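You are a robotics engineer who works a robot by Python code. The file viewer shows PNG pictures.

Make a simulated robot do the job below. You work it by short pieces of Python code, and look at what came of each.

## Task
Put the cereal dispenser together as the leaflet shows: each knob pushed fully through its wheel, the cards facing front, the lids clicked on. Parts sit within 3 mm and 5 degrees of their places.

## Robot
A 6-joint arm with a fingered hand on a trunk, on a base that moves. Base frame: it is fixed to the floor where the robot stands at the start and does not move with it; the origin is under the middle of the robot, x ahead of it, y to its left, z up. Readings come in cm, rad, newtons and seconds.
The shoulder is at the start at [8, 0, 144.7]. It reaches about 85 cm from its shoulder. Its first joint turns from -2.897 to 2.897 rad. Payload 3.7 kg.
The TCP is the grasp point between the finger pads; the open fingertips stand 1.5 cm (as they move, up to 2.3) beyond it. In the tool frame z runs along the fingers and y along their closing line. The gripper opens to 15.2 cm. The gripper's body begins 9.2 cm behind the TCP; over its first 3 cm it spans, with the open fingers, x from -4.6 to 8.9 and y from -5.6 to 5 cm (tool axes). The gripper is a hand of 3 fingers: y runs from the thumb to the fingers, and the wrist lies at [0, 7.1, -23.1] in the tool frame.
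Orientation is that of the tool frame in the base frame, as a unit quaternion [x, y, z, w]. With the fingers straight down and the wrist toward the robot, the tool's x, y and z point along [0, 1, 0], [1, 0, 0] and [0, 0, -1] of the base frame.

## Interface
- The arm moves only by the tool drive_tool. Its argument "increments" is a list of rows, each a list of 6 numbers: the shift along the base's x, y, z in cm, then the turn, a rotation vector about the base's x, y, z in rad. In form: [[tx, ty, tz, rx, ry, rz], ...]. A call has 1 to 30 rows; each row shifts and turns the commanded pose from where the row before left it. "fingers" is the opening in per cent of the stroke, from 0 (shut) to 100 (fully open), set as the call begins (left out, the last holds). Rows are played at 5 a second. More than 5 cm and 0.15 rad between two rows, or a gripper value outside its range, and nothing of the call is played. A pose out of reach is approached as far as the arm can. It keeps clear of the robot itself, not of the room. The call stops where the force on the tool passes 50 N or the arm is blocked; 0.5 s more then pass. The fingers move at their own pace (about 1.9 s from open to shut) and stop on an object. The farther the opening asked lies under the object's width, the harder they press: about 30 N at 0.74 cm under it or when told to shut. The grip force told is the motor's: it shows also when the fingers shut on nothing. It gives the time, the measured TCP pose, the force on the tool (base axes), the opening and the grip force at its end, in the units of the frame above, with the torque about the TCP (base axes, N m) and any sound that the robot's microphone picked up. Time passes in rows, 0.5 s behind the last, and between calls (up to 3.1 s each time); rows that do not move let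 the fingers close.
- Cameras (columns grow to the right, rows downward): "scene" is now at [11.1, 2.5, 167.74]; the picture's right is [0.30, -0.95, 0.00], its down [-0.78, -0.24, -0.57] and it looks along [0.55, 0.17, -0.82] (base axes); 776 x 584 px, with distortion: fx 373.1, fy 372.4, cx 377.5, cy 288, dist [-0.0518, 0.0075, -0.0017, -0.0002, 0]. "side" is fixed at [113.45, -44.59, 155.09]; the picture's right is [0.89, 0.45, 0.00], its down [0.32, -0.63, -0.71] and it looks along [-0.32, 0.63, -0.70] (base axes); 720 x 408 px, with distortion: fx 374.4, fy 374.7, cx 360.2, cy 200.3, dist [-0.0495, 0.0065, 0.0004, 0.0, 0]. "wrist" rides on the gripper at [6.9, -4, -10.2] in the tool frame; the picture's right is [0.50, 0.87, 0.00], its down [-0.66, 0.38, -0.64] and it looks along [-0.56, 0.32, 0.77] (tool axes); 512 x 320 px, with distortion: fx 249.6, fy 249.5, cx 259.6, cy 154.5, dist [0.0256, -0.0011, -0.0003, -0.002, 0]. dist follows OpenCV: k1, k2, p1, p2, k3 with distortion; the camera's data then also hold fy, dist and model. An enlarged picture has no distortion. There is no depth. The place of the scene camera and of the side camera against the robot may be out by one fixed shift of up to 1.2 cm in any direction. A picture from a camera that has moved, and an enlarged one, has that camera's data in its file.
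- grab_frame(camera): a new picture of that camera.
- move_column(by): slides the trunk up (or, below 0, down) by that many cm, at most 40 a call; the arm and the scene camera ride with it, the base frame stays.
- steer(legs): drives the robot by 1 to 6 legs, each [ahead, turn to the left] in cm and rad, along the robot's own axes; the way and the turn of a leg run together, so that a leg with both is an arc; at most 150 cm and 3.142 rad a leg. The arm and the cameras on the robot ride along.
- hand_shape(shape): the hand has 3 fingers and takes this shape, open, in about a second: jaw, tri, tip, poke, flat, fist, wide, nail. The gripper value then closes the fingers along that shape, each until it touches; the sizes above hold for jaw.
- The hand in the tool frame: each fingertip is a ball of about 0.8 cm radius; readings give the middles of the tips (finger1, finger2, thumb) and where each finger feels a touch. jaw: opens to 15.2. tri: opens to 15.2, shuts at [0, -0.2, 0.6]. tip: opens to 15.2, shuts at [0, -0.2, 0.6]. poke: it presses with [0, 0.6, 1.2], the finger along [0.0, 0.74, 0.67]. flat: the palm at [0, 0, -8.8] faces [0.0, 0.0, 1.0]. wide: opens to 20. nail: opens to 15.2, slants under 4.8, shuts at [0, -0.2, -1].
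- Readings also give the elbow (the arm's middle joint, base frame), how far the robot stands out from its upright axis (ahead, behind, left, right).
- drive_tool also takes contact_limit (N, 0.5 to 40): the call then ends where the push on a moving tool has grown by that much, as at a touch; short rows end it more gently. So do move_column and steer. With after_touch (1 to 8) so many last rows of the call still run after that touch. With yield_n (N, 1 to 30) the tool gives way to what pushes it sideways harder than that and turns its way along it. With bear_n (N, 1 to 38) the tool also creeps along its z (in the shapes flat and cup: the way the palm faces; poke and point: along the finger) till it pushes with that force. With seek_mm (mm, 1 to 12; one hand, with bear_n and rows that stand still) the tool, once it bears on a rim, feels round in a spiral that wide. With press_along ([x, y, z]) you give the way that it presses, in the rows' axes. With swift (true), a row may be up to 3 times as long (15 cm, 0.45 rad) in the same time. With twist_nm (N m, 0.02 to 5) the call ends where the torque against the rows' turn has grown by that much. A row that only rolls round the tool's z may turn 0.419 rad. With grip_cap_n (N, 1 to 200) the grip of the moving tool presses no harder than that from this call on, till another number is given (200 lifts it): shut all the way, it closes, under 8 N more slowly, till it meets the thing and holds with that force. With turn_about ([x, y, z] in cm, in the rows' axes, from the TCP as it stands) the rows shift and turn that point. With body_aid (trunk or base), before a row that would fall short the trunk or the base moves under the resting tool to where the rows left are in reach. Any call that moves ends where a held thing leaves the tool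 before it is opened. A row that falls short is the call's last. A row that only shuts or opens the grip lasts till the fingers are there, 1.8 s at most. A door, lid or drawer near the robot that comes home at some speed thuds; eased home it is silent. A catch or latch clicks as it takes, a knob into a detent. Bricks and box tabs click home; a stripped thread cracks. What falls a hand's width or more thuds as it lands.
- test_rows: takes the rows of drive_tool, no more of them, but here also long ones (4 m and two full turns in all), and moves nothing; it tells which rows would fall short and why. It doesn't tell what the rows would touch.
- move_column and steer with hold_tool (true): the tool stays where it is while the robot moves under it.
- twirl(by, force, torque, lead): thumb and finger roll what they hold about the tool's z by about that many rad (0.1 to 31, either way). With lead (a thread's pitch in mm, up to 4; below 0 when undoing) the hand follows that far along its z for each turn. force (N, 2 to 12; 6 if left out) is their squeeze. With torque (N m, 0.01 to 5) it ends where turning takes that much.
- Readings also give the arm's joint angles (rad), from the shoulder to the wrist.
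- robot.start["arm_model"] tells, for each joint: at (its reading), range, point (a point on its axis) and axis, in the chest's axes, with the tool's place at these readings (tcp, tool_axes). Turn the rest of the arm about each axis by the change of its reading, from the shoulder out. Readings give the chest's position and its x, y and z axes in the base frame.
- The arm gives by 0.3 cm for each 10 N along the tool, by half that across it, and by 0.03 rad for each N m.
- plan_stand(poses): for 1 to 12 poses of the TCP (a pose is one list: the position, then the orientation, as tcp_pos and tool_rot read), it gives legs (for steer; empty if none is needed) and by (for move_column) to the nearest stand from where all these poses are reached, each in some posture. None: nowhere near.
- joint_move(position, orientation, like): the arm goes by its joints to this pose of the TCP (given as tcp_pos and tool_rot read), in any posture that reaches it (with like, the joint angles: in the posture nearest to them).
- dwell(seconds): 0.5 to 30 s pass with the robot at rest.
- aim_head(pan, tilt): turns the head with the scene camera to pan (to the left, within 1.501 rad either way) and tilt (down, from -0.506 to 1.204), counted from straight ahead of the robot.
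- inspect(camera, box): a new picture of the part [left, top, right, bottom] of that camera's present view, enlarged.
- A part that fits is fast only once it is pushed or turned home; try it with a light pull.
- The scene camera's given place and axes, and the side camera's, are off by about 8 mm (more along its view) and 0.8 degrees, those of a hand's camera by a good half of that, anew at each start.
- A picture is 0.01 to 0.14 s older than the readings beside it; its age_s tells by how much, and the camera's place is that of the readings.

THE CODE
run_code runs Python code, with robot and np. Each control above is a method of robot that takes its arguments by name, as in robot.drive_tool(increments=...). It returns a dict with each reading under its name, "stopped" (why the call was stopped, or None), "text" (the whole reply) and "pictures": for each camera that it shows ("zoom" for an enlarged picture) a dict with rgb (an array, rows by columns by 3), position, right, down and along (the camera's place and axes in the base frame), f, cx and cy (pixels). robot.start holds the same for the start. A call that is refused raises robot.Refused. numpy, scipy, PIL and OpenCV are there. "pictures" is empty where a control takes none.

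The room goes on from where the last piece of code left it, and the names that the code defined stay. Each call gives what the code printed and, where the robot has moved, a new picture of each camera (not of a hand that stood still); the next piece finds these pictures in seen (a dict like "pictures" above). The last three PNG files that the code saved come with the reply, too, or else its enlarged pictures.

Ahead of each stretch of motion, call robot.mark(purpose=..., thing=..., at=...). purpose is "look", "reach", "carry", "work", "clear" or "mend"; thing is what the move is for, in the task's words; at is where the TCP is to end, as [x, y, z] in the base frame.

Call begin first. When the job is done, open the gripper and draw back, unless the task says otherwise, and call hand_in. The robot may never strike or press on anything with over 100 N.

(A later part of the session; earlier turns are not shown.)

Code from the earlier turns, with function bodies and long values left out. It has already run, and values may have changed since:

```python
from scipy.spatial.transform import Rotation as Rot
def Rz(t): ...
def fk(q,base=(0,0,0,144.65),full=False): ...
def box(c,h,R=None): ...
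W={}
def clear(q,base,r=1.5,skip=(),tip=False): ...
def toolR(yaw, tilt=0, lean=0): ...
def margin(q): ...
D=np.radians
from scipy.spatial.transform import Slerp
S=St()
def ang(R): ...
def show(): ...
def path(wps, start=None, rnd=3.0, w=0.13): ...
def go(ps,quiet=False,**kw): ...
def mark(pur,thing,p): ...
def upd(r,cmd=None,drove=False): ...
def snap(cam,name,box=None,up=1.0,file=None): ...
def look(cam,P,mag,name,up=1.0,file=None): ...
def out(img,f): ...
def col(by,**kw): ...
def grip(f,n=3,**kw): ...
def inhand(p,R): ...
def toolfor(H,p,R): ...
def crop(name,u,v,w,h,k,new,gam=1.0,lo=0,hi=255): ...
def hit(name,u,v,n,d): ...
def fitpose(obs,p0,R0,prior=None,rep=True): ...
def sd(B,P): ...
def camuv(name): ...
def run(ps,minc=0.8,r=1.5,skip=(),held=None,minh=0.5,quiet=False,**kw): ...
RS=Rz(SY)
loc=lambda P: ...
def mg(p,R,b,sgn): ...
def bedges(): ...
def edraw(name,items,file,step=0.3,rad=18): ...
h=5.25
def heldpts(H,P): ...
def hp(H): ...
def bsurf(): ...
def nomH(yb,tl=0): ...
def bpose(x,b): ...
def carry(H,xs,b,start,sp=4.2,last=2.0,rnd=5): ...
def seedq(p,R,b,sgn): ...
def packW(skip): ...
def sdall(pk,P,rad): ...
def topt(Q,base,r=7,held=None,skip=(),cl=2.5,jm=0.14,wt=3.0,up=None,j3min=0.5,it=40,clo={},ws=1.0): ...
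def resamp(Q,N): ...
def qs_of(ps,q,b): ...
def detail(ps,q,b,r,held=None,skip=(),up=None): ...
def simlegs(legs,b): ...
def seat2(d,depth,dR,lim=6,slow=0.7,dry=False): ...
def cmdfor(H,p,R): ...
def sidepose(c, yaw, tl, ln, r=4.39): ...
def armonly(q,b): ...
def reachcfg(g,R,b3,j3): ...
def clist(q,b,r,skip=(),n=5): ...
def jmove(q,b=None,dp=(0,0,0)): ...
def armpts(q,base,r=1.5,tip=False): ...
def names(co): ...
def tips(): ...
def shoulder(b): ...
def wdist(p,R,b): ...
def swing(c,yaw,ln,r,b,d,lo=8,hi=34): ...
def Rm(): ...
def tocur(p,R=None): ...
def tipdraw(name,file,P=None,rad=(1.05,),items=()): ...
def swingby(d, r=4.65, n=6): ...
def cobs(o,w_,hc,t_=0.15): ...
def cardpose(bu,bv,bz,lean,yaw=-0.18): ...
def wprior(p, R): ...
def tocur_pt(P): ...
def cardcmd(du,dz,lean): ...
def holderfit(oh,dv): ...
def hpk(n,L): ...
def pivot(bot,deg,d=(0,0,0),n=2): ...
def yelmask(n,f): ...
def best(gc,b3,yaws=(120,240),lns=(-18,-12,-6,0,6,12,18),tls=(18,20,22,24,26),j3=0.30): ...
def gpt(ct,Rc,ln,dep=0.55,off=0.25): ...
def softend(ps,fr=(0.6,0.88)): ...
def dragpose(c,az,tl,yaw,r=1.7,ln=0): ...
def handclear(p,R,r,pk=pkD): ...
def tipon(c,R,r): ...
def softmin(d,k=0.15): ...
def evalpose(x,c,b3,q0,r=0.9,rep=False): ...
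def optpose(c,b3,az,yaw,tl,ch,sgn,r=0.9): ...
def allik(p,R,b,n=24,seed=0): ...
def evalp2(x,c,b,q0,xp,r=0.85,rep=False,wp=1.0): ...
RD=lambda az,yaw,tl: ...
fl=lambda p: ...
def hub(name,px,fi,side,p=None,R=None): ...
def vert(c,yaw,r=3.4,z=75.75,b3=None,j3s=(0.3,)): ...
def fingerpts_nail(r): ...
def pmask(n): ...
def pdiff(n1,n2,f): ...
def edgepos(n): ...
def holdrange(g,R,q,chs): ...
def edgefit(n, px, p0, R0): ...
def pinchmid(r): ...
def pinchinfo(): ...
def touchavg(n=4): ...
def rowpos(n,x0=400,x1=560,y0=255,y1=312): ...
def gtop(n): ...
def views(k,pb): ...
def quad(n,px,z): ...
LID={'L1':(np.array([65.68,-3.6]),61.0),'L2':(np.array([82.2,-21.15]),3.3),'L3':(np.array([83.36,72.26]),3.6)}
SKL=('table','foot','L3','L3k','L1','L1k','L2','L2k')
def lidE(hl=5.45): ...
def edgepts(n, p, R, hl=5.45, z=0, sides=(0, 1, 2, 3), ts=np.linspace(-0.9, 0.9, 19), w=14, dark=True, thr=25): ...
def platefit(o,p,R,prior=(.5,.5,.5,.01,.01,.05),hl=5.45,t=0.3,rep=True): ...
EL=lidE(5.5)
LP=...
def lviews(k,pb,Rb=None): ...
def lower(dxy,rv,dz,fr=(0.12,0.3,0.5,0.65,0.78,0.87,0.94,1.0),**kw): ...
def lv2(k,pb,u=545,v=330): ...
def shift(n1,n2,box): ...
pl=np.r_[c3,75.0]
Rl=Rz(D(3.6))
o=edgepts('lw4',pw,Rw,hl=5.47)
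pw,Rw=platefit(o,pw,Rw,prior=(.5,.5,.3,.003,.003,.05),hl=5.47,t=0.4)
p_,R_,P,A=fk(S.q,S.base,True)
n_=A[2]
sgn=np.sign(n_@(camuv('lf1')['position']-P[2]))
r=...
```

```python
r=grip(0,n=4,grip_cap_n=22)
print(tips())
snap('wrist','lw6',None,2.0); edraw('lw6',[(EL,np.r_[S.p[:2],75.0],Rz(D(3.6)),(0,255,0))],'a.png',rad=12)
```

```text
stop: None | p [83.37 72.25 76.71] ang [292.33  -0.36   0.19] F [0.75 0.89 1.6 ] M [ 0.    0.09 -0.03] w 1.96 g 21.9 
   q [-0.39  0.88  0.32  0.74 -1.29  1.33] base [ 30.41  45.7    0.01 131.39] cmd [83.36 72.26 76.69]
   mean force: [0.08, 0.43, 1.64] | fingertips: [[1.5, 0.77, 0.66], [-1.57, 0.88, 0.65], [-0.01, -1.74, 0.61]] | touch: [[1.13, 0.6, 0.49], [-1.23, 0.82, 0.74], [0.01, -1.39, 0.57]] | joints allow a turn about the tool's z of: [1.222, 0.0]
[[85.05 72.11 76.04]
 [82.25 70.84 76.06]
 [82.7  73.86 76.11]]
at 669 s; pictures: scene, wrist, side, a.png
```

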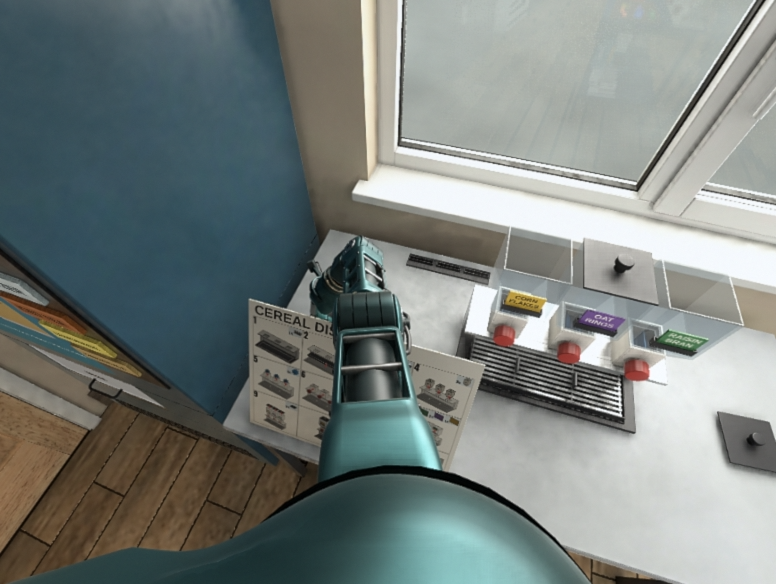

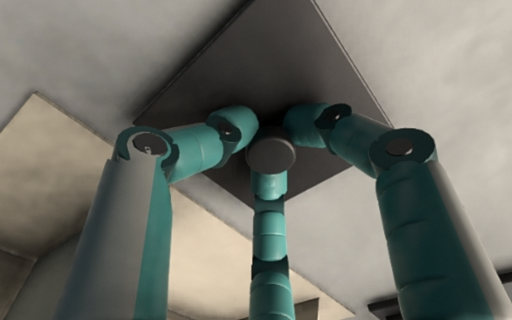

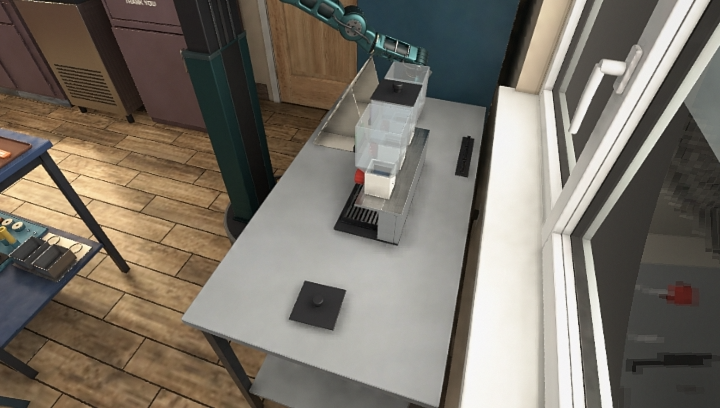

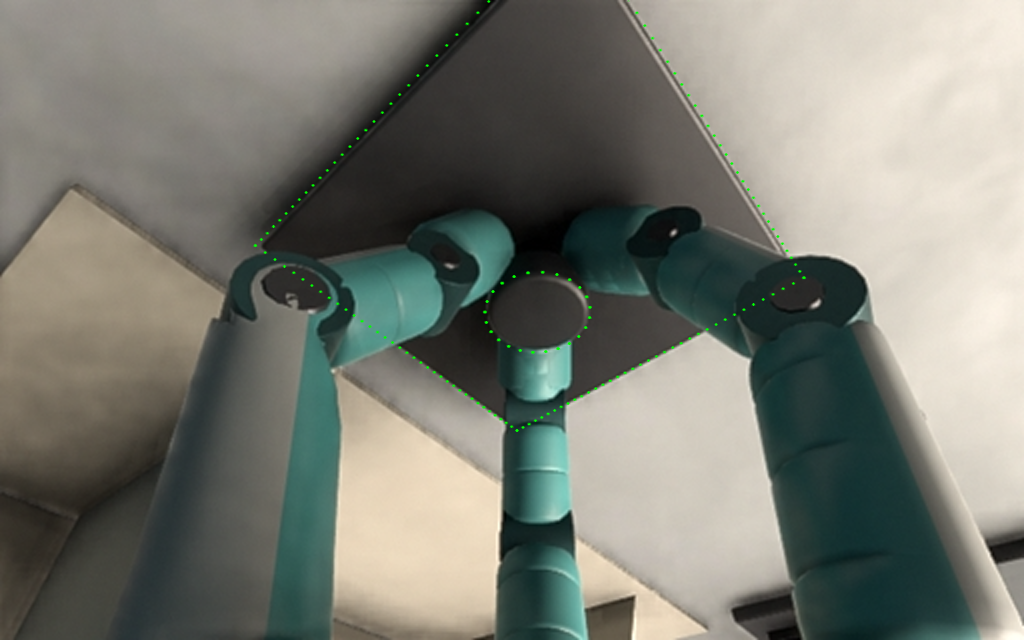

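```python
Hl=inhand(np.r_[S.p[:2],75.0],Rz(D(3.6))); HP=heldpts(Hl,LP); W.pop('L3'); W.pop('L3k')
CH=147.3; b=tuple(S.base[:3])+(CH,); p_s,R_s=fk(S.q,b)
pE,RE=toolfor(Hl,(88.22,35.35,111.6),Rz(D(-90-0.2))); print(pE,ang(RE))
sl=Slerp([0,1],Rot.from_matrix([R_s,RE]))
wps=[(p_s+[0,-2.5,4],sl(0.06).as_matrix(),2.4),(np.array([85.5,59,108]),sl(0.5).as_matrix(),4.0),(np.array([87.3,50,115]),sl(0.78).as_matrix(),3.8),(pE+[-0.2,3.5,1.4],sl(0.98).as_matrix(),3.6),(pE,RE,1.6)]
ps=softend(path(wps,start=(p_s,R_s),rnd=5))
detail(ps,S.q,b,1.7,held=HP)
```

```text
[ 88.22  35.35 113.31] [198.53   0.22   0.35]
[83.4 71.6 93.6] yaw 291 tilt 0 m 0.55 j3 0.59 held 9.0 gus2 (8.9, 'leaf') 
[83.4 70.3 95.7] yaw 288 tilt 0 m 0.49 j3 0.83 held 9.5 leaf (8.44, 'leaf') 
[83.6 68.5 97.8] yaw 283 tilt 0 m 0.43 j3 1.02 held 8.3 leaf (8.51, 'leaf') 
[83.9 66.9 99.6] yaw 276 tilt 0 m 0.41 j3 1.16 held 7.3 leaf (8.85, 'leaf') 
[ 84.3  65.1 101.6] yaw 269 tilt 0 m 0.39 j3 1.29 held 6.7 leaf (9.72, 'leaf') 
[ 84.7  63.2 103.5] yaw 262 tilt 0 m 0.37 j3 1.40 held 6.8 leaf (10.71, 'leaf') 
[ 85.   61.3 105.5] yaw 254 tilt 0 m 0.35 j3 1.49 held 7.6 leaf (11.77, 'leaf') 
[ 85.4  59.3 107.4] yaw 247 tilt 0 m 0.33 j3 1.57 held 8.7 leaf (13.04, 'leaf') 
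[ 85.9  57.1 109.4] yaw 240 tilt 0 m 0.31 j3 1.64 held 8.8 BL (11.92, 'BL') 
[ 86.4  54.6 111.4] yaw 233 tilt 0 m 0.28 j3 1.69 held 6.5 BL (10.33, 'BL') 
[ 86.8  52.1 113.2] yaw 225 tilt 0 m 0.26 j3 1.73 held 4.7 BL (8.71, 'BL') 
[ 87.2  49.3 114.3] yaw 218 tilt 0 m 0.24 j3 1.75 held 3.6 BL (7.25, 'BL') 
[ 87.5  46.  114.9] yaw 213 tilt 0 m 0.24 j3 1.76 held 3.1 BL (5.42, 'BL') 
[ 87.8  42.6 114.8] yaw 207 tilt 0 m 0.26 j3 1.75 held 3.0 BL (4.15, 'BL') 
[ 88.   39.9 114.6] yaw 201 tilt 0 m 0.25 j3 1.73 held 2.8 BL (3.94, 'BL') 
[ 88.1  37.5 114.2] yaw 200 tilt 0 m 0.28 j3 1.70 held 2.4 BL (3.51, 'BL') 
[ 88.2  36.1 113.6] yaw 199 tilt 0 m 0.30 j3 1.68 held 1.8 BL (2.93, 'BL') 
[ 88.2  35.6 113.4] yaw 199 tilt 0 m 0.30 j3 1.67 held 1.6 BL (2.76, 'BL') 
[ 88.2  35.4 113.3] yaw 199 tilt 0 m 0.31 j3 1.66 held 1.5 BL (2.68, 'BL') 
[ 88.2  35.4 113.3] yaw 199 tilt 0 m 0.31 j3 1.66 held 1.5 BL (2.65, 'BL')
at 669 s; pictures: none, as the robot has not moved
```

```python
mark('carry','lid',(88.25,35.35,111.1))
r=col(CH-S.base[3])
ps=softend(path(wps,rnd=5))
r=run(ps,minc=1.5,r=1.7,held=HP,minh=1.0)
pbl=np.array([88.3,35.35,109.1])
lviews('l1',pbl)
```

```text
stop: None | p [83.37 72.3  92.46] ang [292.39  -0.27   0.22] F [ 0.4  -0.67 -1.1 ] M [-0.01  0.03 -0.01] w 1.94 g 21.9 
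   q [-0.39  0.87  0.35  0.73 -1.3   1.34] base [ 30.41  45.7    0.01 147.11] cmd [83.36 72.26 92.6 ]
   fingertips: [[1.54, 0.84, 0.51], [-1.57, 0.88, 0.65], [-0.05, -1.59, 0.56]] | touch: [[1.05, 0.69, 0.65], [-1.19, 0.83, 0.61], [0.03, -1.35, 0.6]]
 rows 20 bad [] margin 0.24 jump 0.26 clear (2.65, 'BL', 19) ('held', (1.5, 'BL', 19)) q [ 0.3   0.63  1.66  0.39 -1.68  2.7 ]
stop: None | p [ 88.23  35.27 113.26] ang [198.72   0.12   0.42] F [-0.41  0.57 -1.4 ] M [-0.01 -0.01  0.01] w 1.98 g 22.1 
   q [ 0.3   0.63  1.66  0.39 -1.68  2.69] base [ 30.41  45.7    0.01 147.19] cmd [ 88.22  35.35 113.31]
   fingertips: [[1.48, 0.83, 0.5], [-1.57, 0.88, 0.65], [-0.05, -1.59, 0.56]] | touch: [[1.05, 0.77, 0.63], [-1.23, 0.85, 0.58], [0.05, -1.39, 0.66]] | joints allow a turn about the tool's z of: [0.349, -0.873]
at 676 s; pictures: scene, wrist, side, a.png, b.png, c.png
```

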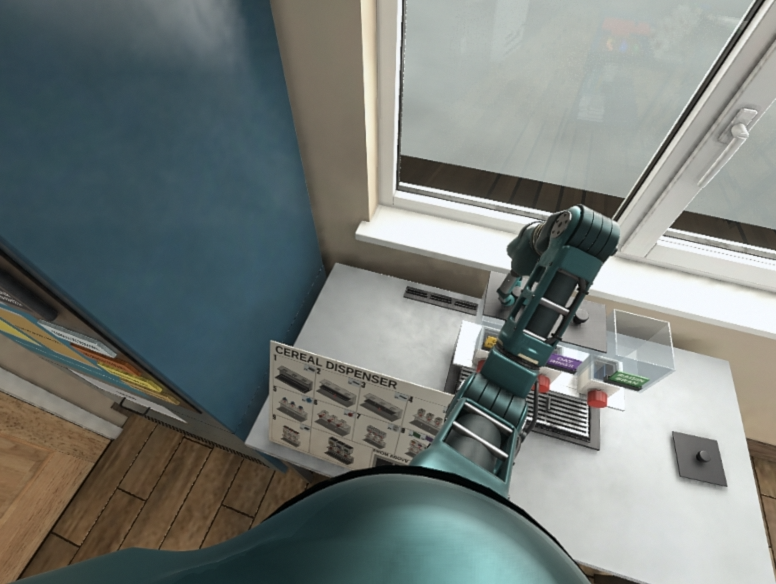

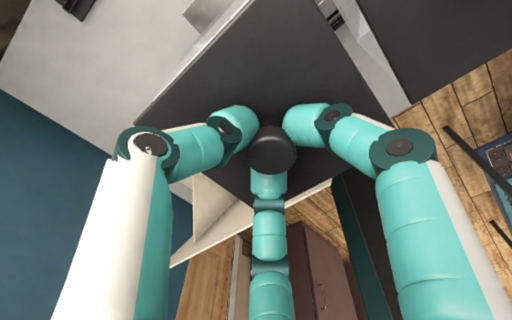

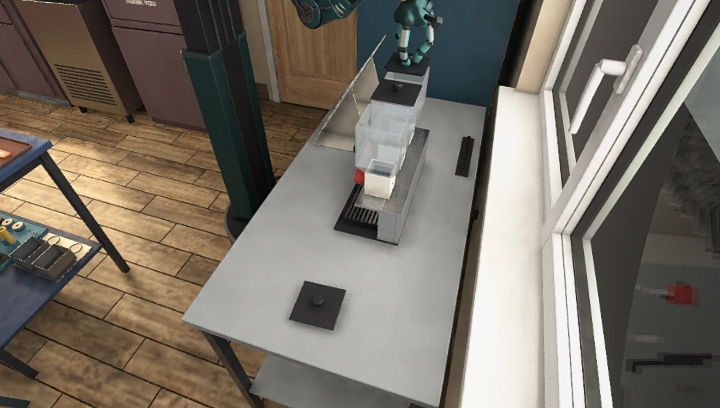

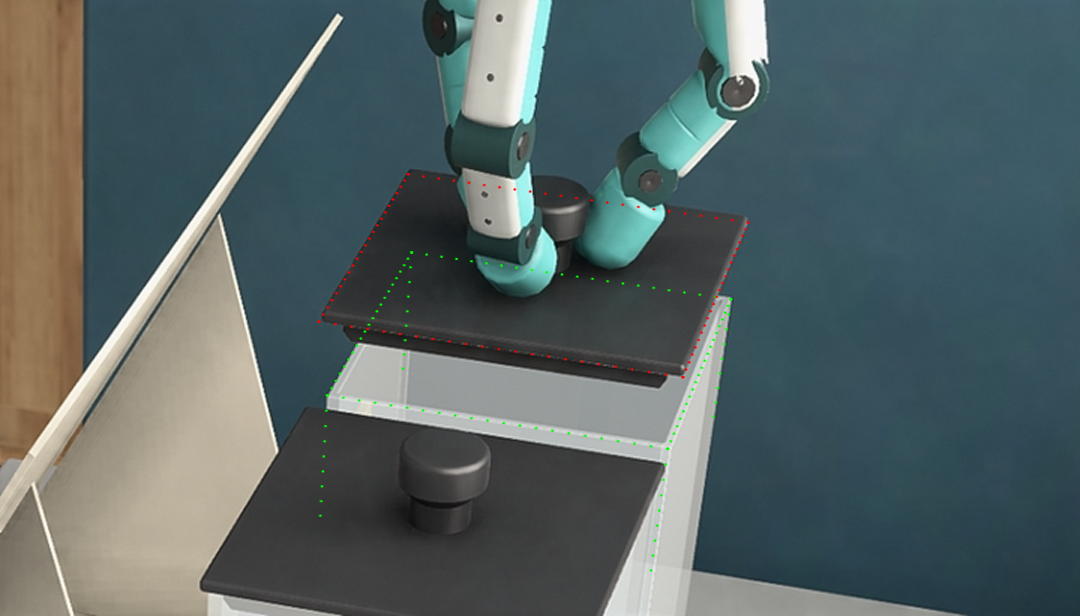

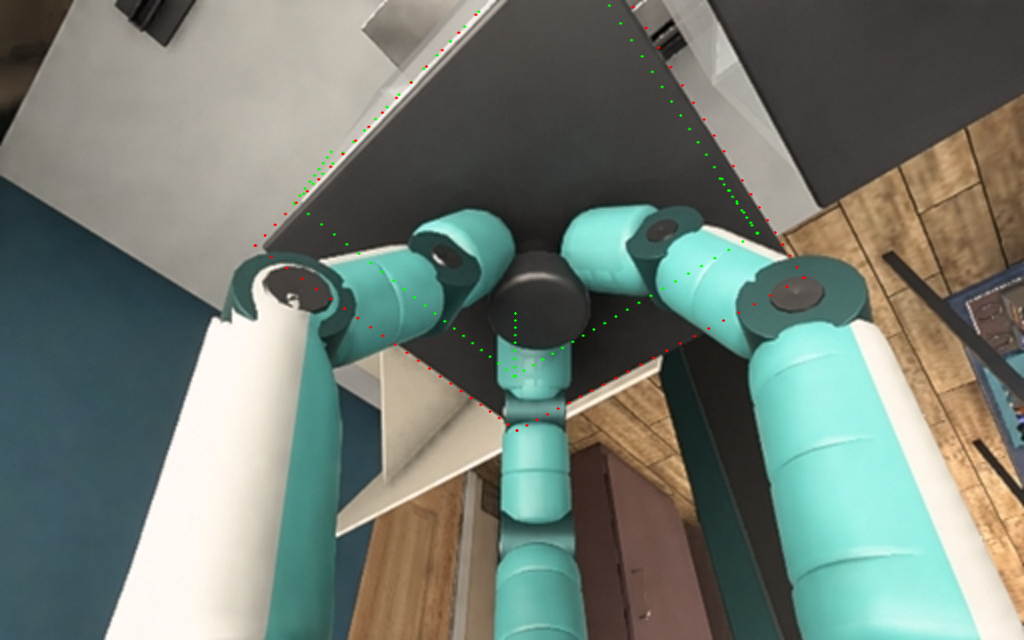

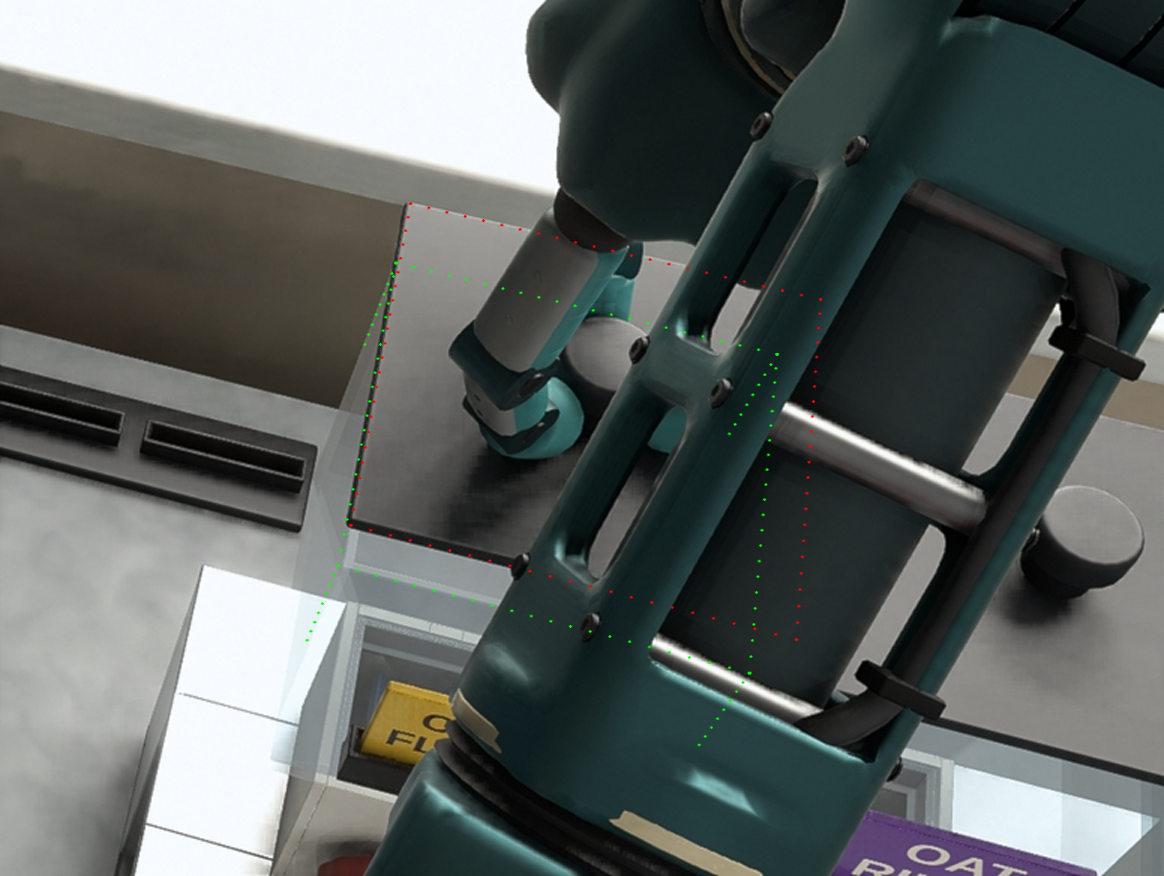

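```python
a=crop('sl1',365,360,160,160,4,'A1',gam=0.6); b_=crop('sl1',670,405,160,160,4,'A2',gam=0.6); out(np.hstack([a,b_]),'a.png')
a=crop('sl1',420,190,130,130,4,'A3',gam=0.6); b_=crop('sl1',735,258,130,130,4,'A4',gam=0.6); out(np.hstack([a,b_]),'b.png')
a=crop('cl1',405,235,130,130,4,'B1',gam=0.9); b_=crop('cl1',360,545,130,130,4,'B2',gam=0.9); out(np.hstack([a,b_]),'c.png')
```

```text
at 676 s; pictures: a.png, b.png, c.png
```

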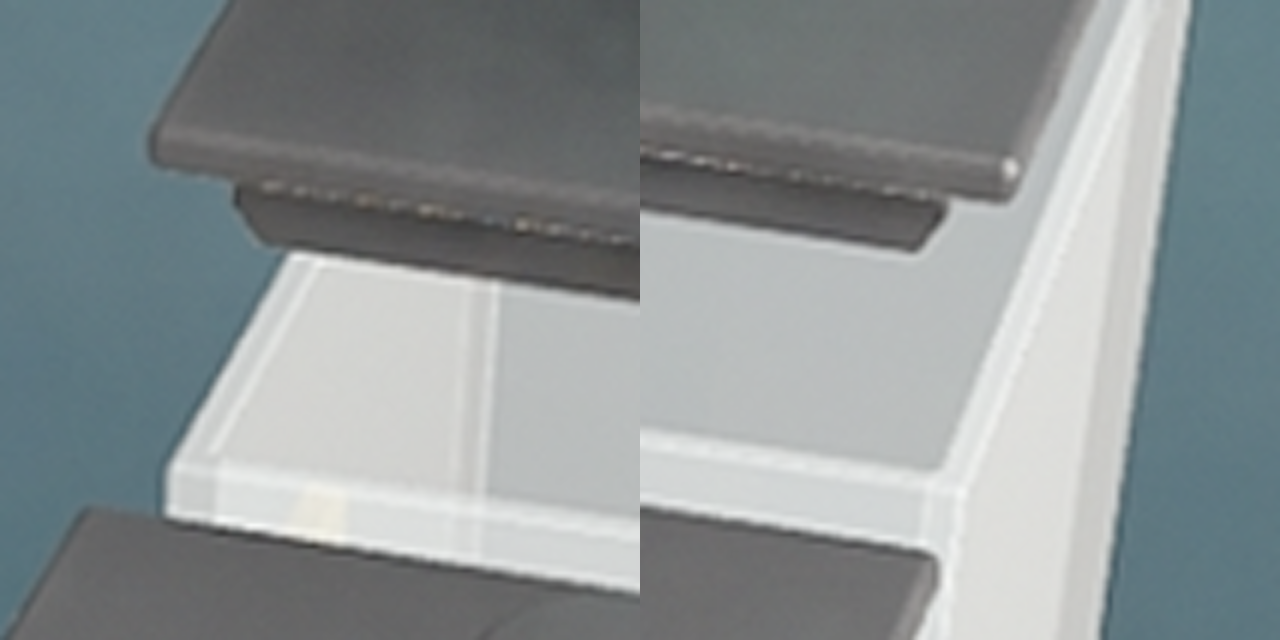

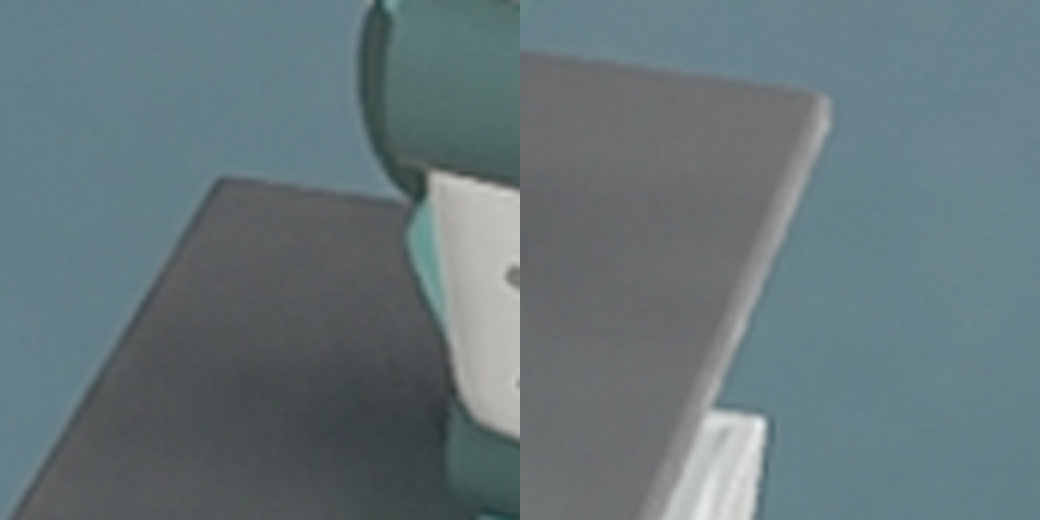

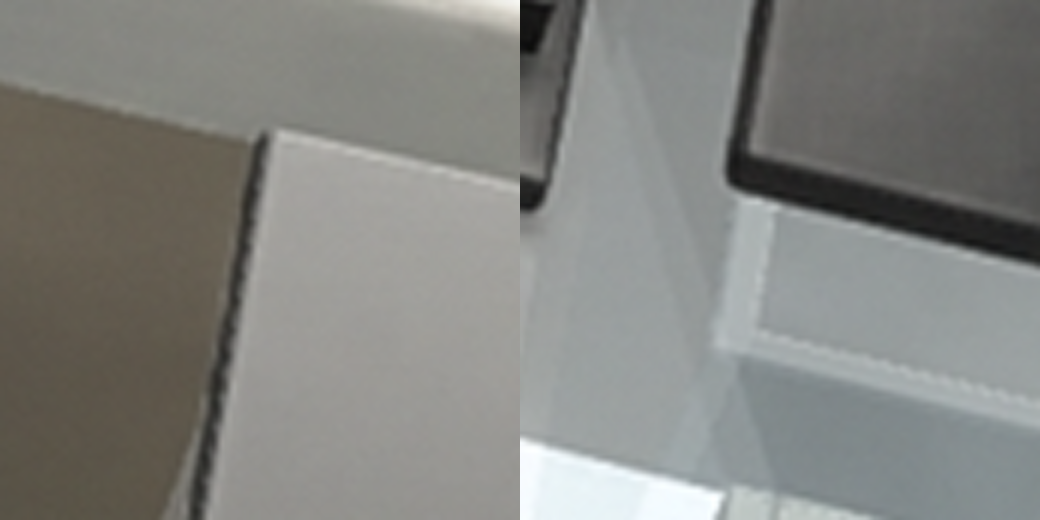

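```python
ob=[('A1',167,463,(-h,-h,0)),('A2',324,494,(h,-h,0)),('A4',248,415,(h,h,0)),('B2',192,346,(-h,h,0))]
pb_,Rb_=fitpose(ob,pbl,RS,prior=[1,1,1,.003,.003,.03])
pl_,Rl_=hp(Hl); Rl_=Rl_@Rz(D(90)); print(pl_,Rot.from_matrix(Rl_).as_euler('xyz',degrees=True))
L_=5.47
ol=[('A1',148,165,(-L_,-L_,-.4)),('A2',376,206,(L_,-L_,-.4)),('A3',219,175,(-L_,L_,0)),('A4',313,93,(L_,L_,0)),('B1',265,127,(L_,L_,0)),('B2',202,186,(-L_,L_,-.4))]
pf,Rf=fitpose(ol,pl_,Rl_,prior=[1,1,1,.03,.03,.03]); print(pf-pb_)
a=hit('A1',234,200,[0,1,0],pf[1]-4.95); b_=hit('A2',307,208,[0,1,0],pf[1]-4.95); print('plug',a,b_,(a[0]+b_[0])/2)
a=hit('A1',212,452,[0,1,0],pb_[1]-5); b_=hit('A2',299,470,[0,1,0],pb_[1]-5); print('opening',a,b_,(a[0]+b_[0])/2)
```

```text
fit [ 88.33  35.29 109.15] rpy [ 0.14 -0.01  0.41] res [9.1 3.1 7.1 2. ]
[ 88.23  35.27 111.55] [ 0.07  0.09 -0.01]
fit [ 88.25  35.42 111.79] rpy [-0.98  0.23  0.23] res [1.1 0.5 1.5 1.4 4.4 8.7]
[-0.08  0.13  2.63]
plug [ 83.34  30.47 111.07] [ 93.18  30.47 111.12] 88.25582772207758
opening [ 83.33  30.29 109.14] [ 93.4   30.29 109.18] 88.36283252216028
at 676 s; pictures: none, as the robot has not moved
```

```python
z0=S.p[2]
r=lower((0.09,-0.12),(0.7,-0.1,0.15),-2.2,contact_limit=4); print('down',z0-S.p[2])
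lv2('l2',pbl)
```

```text
rows 8 bad [] margin 0.31 jump 0.01 clear (3.29, 'LM', 7)  q [ 0.3   0.6   1.62  0.4  -1.62  2.67]
stop: None | p [ 88.32  35.11 111.15] ang [198.7    0.42   0.98] F [0.14 0.89 0.8 ] M [-0.02  0.05 -0.01] w 2.01 g 21.5 
   q [ 0.3   0.6   1.62  0.4  -1.62  2.67] base [ 30.41  45.7    0.01 147.19] cmd [ 88.31  35.21 111.11]
   fingertips: [[1.48, 0.83, 0.5], [-1.57, 0.88, 0.65], [-0.02, -1.59, 0.48]] | touch: [[1.13, 0.67, 0.64], [-1.22, 0.89, 0.81], [0.0, -1.39, 0.56]] | joints allow a turn about the tool's z of: [0.349, -1.047]
down 2.1061789677082885
at 678 s; pictures: scene, wrist, side, a.png, b.png
```

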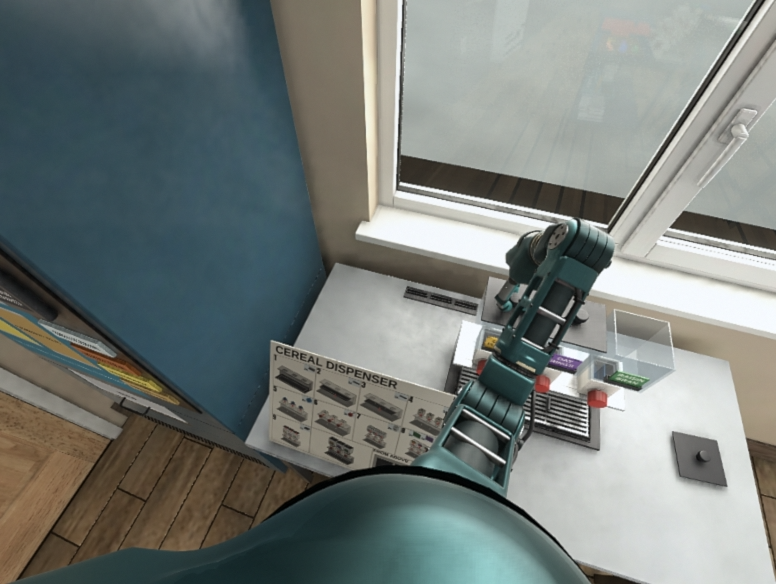

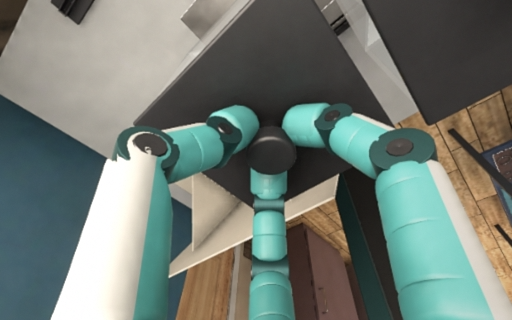

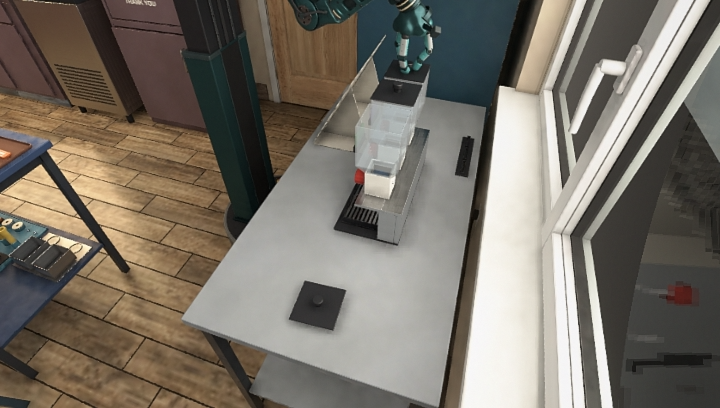

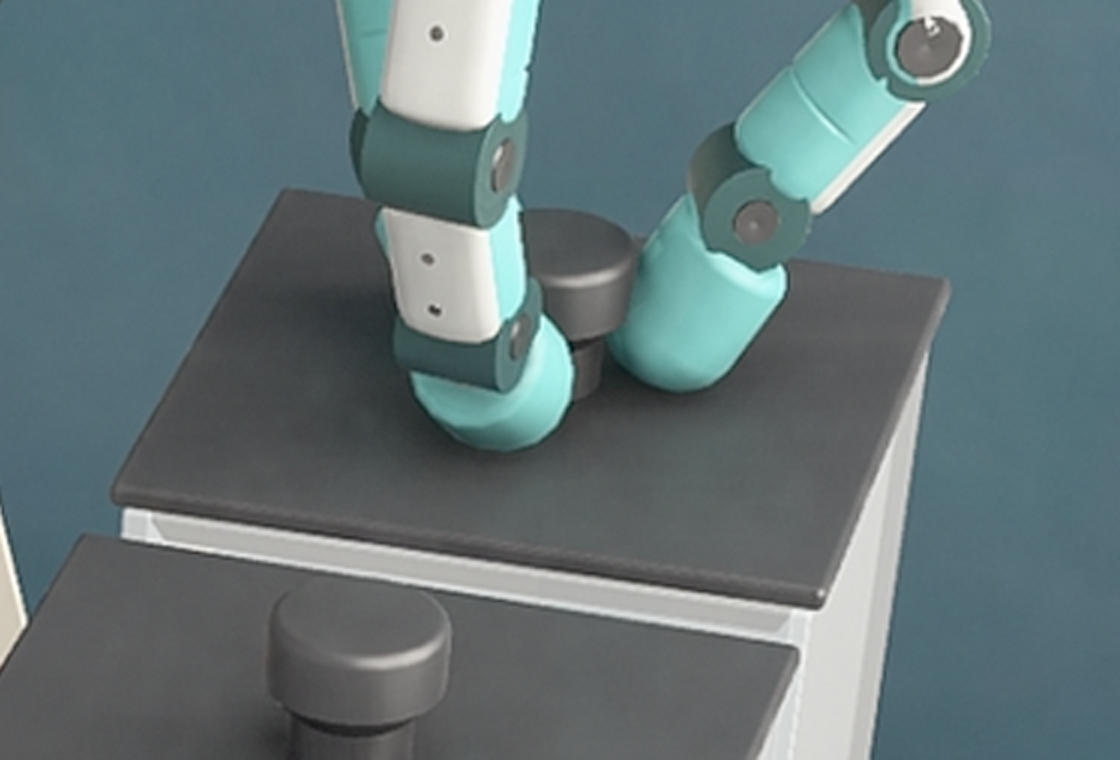

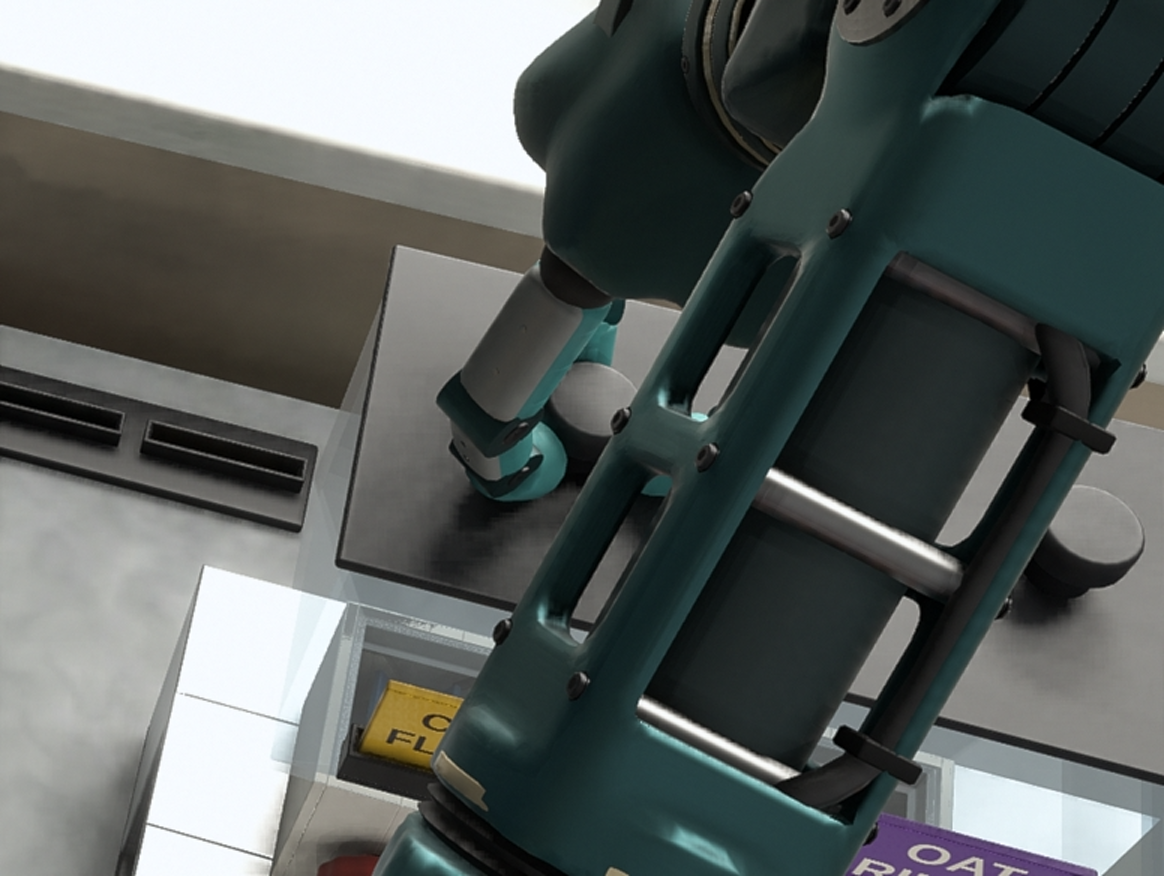

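```python
mark('work','lid',S.p+[0,0,-0.2])
p0=S.cp.copy(); R0=S.cR.copy(); z1=S.p[2]
r=go([(p0+[0,0,-0.12*i],R0) for i in range(1,9)],contact_limit=19); print('down',z1-S.p[2])
look('side',pbl+[0,0,1],6,'sl3',up=1.5)
if 'snap' in r['text']:
    r=go([(np.r_[p0[:2],z],R0) for z in (110.5,110.8,111.0,111.12,111.22,111.22,111.22)])
    lv2('l4',pbl); print('lid at press',shift('sl2','sl3',(630,400,720,450)),'lid at pull',shift('sl3','sl4',(630,400,720,450)))
else: lv2('l3',pbl)
```

```text
stop: None | p [ 88.5   35.11 110.99] ang [198.68   0.7    0.9 ] F [ 0.41  0.03 16.2 ] M [-0.02  0.2   0.01] w 2.03 g 21.7 
   q [ 0.3   0.6   1.61  0.4  -1.6   2.66] base [ 30.41  45.7    0.01 147.21] cmd [ 88.31  35.21 110.15]
   fingertips: [[1.48, 0.83, 0.5], [-1.56, 0.9, 0.51], [-0.02, -1.59, 0.48]] | touch: [[1.06, 0.75, 0.7], [-1.22, 0.95, 0.75], [0.03, -1.42, 0.71]] | joints allow a turn about the tool's z of: [0.349, -1.047] | heard: snap
down 0.16022586130105765
stop: None | p [ 88.39  35.13 111.11] ang [198.73   0.5    1.01] F [-0.34 -0.25 -1.7 ] M [-0.07  0.02  0.01] w 1.99 g 22.2 
   q [ 0.3   0.6   1.62  0.4  -1.61  2.67] base [ 30.41  45.7    0.01 147.21] cmd [ 88.31  35.21 111.22]
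   mean force: [-0.02, 0.06, -2.16] | fingertips: [[1.48, 0.83, 0.5], [-1.56, 0.9, 0.51], [-0.02, -1.59, 0.48]] | touch: [[1.12, 0.71, 0.66], [-1.18, 0.84, 0.58], [-0.02, -1.43, 0.61]] | joints allow a turn about the tool's z of: [0.349, -1.047]
lid at press [-0.5  3.9] lid at pull [0.2 0.3]
at 682 s; pictures: scene, wrist, side, a.png, b.png
```

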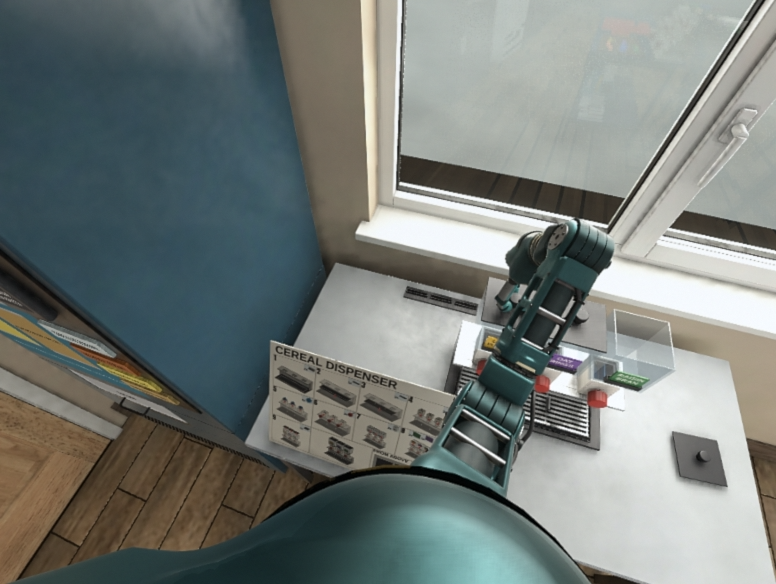

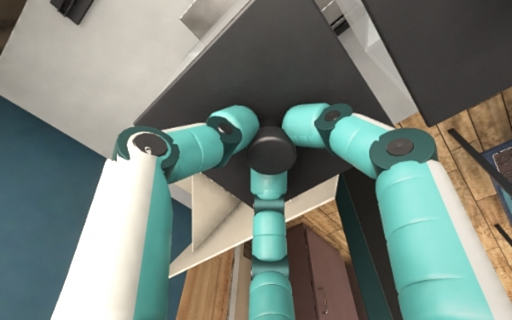

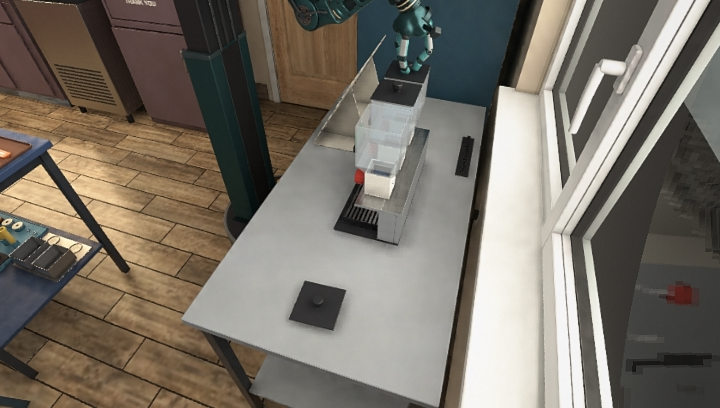

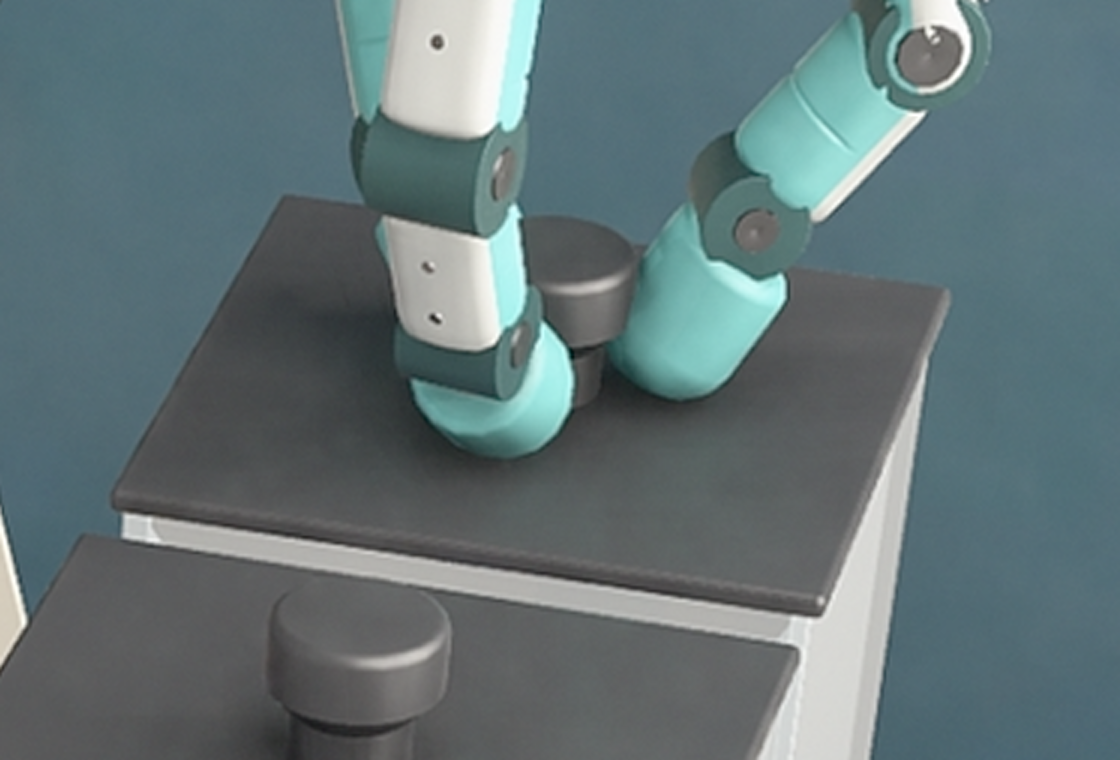

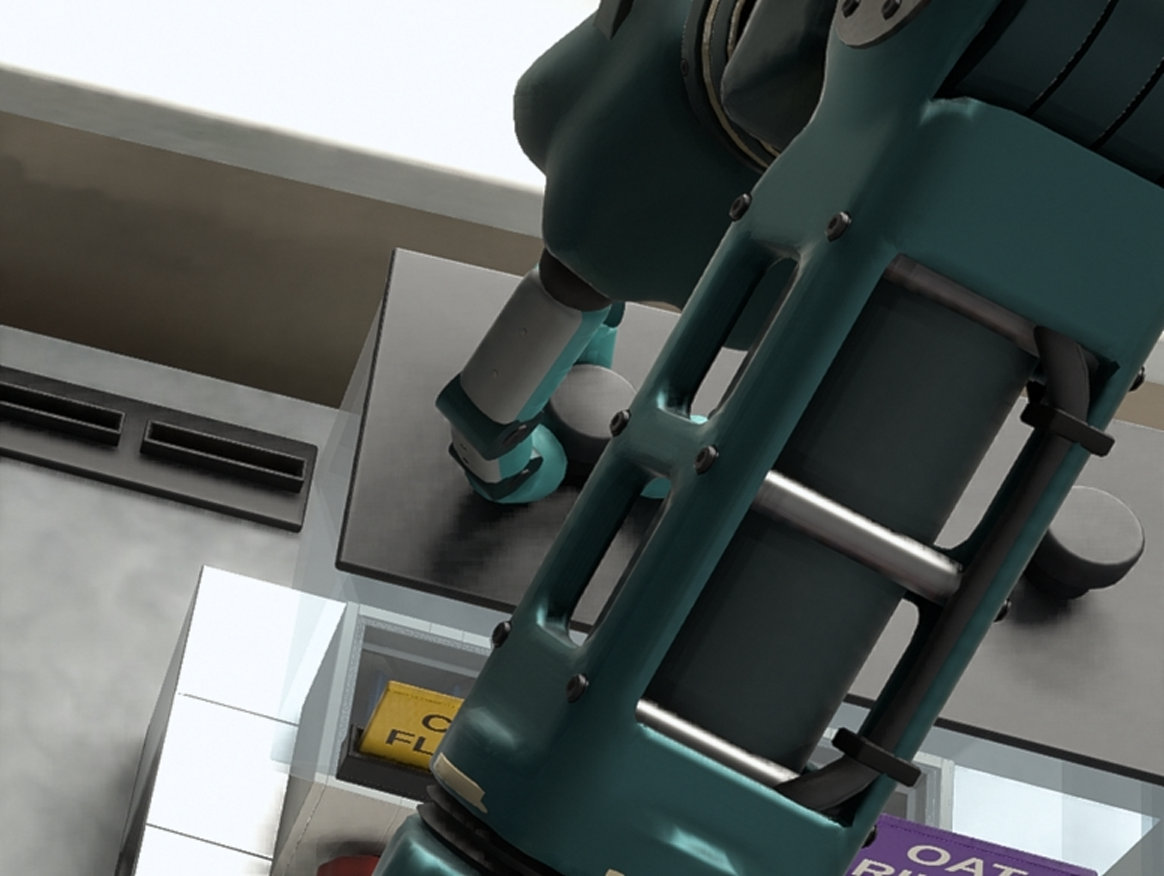

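```python
W['LL']=box((88.33,35.3,109.3),(5.5,5.5,0.22)); W['LLk']=box((88.33,35.3,110.7),(1.3,1.3,1.2))
c2=LID['L2'][0]
for bv in (18,14,10,6):
  for yaw in (200,205,210):
    b=(30.2,bv,0,147.2); m1=min(mg(np.array([88.25,10.3,z]),toolR(D(yaw),0,0),b,1) for z in (110.5,115))
    o=[]
    for ch in (122,126,130):
        b=(30.2,bv,0,ch); p=np.r_[c2,76.7]; R=toolR(D(yaw+3),0,0); q,ok=seedq(p,R,b,1); o.append((ch,ok,round(margin(q),2),round(float(wdist(p,R,b)),1),clist(q,b,3.0,skip=SKL,n=1)[0][1]))
    print(bv,yaw,round(m1,2),o)
```

```text
18 200 0.27 [(122, True, 0.38, 60.5, 19.8), (126, False, 0.42, 62.1, 19.0), (130, False, 0.37, 63.8, 18.4)]
18 205 0.26 [(122, False, 0.18, 61.0, 19.6), (126, False, 0.45, 62.6, 18.7), (130, False, 0.38, 64.4, 18.2)]
18 210 0.24 [(122, False, -0.0, 61.6, 19.2), (126, False, 0.46, 63.1, 18.4), (130, False, 0.4, 64.9, 17.8)]
14 200 0.2 [(122, True, 0.6, 57.8, 19.8), (126, True, 0.61, 59.4, 19.8), (130, False, 0.07, 61.3, 19.5)]
14 205 0.27 [(122, True, 0.57, 58.3, 19.8), (126, True, 0.52, 60.0, 19.8), (130, False, 0.45, 61.8, 19.2)]
14 210 0.25 [(122, True, 0.54, 58.9, 19.8), (126, True, 0.37, 60.5, 19.8), (130, False, 0.47, 62.3, 18.9)]
10 200 0.13 [(122, True, 0.54, 55.2, 19.8), (126, True, 0.66, 57.0, 19.8), (130, True, 0.69, 58.9, 19.8)]
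10 205 0.2 [(122, True, 0.5, 55.8, 19.8), (126, True, 0.63, 57.5, 19.8), (130, True, 0.62, 59.4, 19.8)]
10 210 0.26 [(122, True, 0.47, 56.3, 19.8), (126, True, 0.59, 58.0, 19.8), (130, True, 0.53, 59.9, 19.8)]
6 200 0.07 [(122, True, 0.51, 52.9, 19.8), (126, True, 0.63, 54.7, 19.8), (130, True, 0.76, 56.7, 19.8)]
6 205 0.14 [(122, True, 0.47, 53.4, 19.8), (126, True, 0.59, 55.2, 19.8), (130, True, 0.72, 57.2, 19.8)]
6 210 0.21 [(122, True, 0.43, 53.9, 19.8), (126, True, 0.55, 55.7, 19.8), (130, True, 0.68, 57.7, 19.8)]
at 682 s; pictures: none, as the robot has not moved
```

```python
mark('clear','lid',(88.3,35.2,116.5))
p0=S.cp.copy()
r=go([(np.r_[p0[:2],111.12],S.cR),(np.r_[p0[:2],111.1],S.cR)],fingers=28,grip_cap_n=200,quiet=True)
ps=[(np.r_[p0[:2],z],S.cR) for z in (111.7,113.0,114.6,115.9,116.5)]
r=run(ps,minc=0.0,r=3.0)
legs=[[-5*np.pi/2,-np.pi/2],[36.2,0],[4.3*np.pi/2,np.pi/2]]
print(simlegs(legs,S.base))
# clearance of the riding arm along the drive
worst=(99,); bb=np.array(S.base[:3])
for s_,t_ in legs:
    for f in np.linspace(0,1,25)[1:]:
        x=simlegs([[s_*f,t_*f]],bb); c_=clear(S.q,tuple(x)+(S.base[3],),3.0,(),True); worst=min(worst,c_+(np.round(x,1).tolist(),))
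    bb=simlegs([[s_,t_]],bb)
print(worst)
```

```text
rows 5 bad [] margin 0.25 jump 0.04 clear (0.19, 'LLk', 0)  q [ 0.3   0.69  1.69  0.41 -1.76  2.73]
stop: None | p [ 88.35  35.09 116.6 ] ang [198.74   0.49   1.  ] F [-0.05  0.31 -0.2 ] M [-0.   -0.03 -0.02] w 4.2 g 0.1 
   q [ 0.31  0.69  1.69  0.41 -1.75  2.73] base [ 30.41  45.7    0.01 147.23] cmd [ 88.31  35.21 116.5 ]
   fingertips: [[2.56, 1.5, 0.71], [-2.57, 1.49, 0.58], [-0.03, -2.86, 0.56]] | joints allow a turn about the tool's z of: [0.349, -0.698]
[29.93 10.2   0.01]
(3.19, 'LMk', [29.4, 45.8, -0.2])
at 685 s; pictures: scene, wrist, side
```

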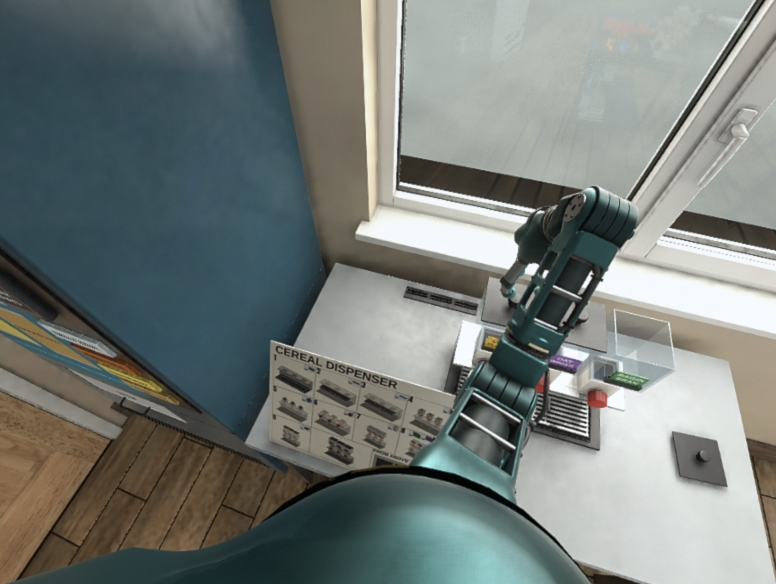

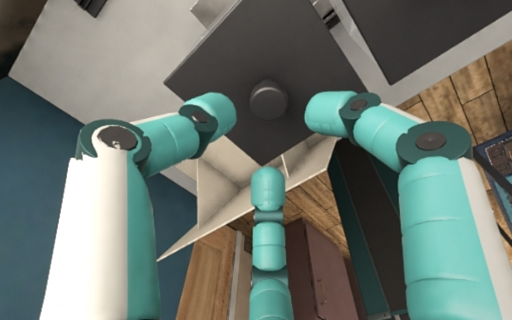

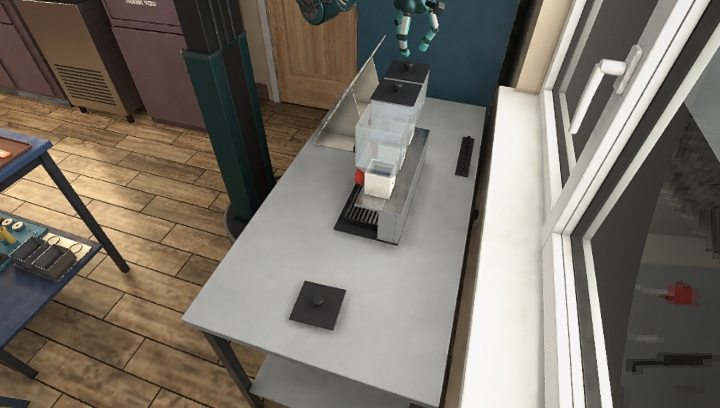

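```python
mark('reach','lid',(c2[0],c2[1],76.75))
r=robot.steer(legs=[[float(a),float(b)] for a,b in legs]); upd(r,drove=True); show()
for _ in range(1):
    pass
print(S.base)
```

```text
stop: None | p [ 87.69  -0.41 116.55] ang [198.62   0.54   1.18] F [-0.09 -1.2  -0.4 ] M [-0.   -0.01 -0.02] w 4.2 g 0.0 
   q [ 0.31  0.69  1.69  0.41 -1.75  2.73] base [ 29.83  10.35   0.   147.24] cmd [ 87.69  -0.41 116.55]
   fingertips: [[2.56, 1.5, 0.71], [-2.57, 1.49, 0.58], [-0.03, -2.86, 0.56]]
(np.float64(29.834597032771956), np.float64(10.349707920007871), np.float64(0.0037728098427549095), 147.23876275202423)
at 695 s; pictures: scene, wrist, side
```

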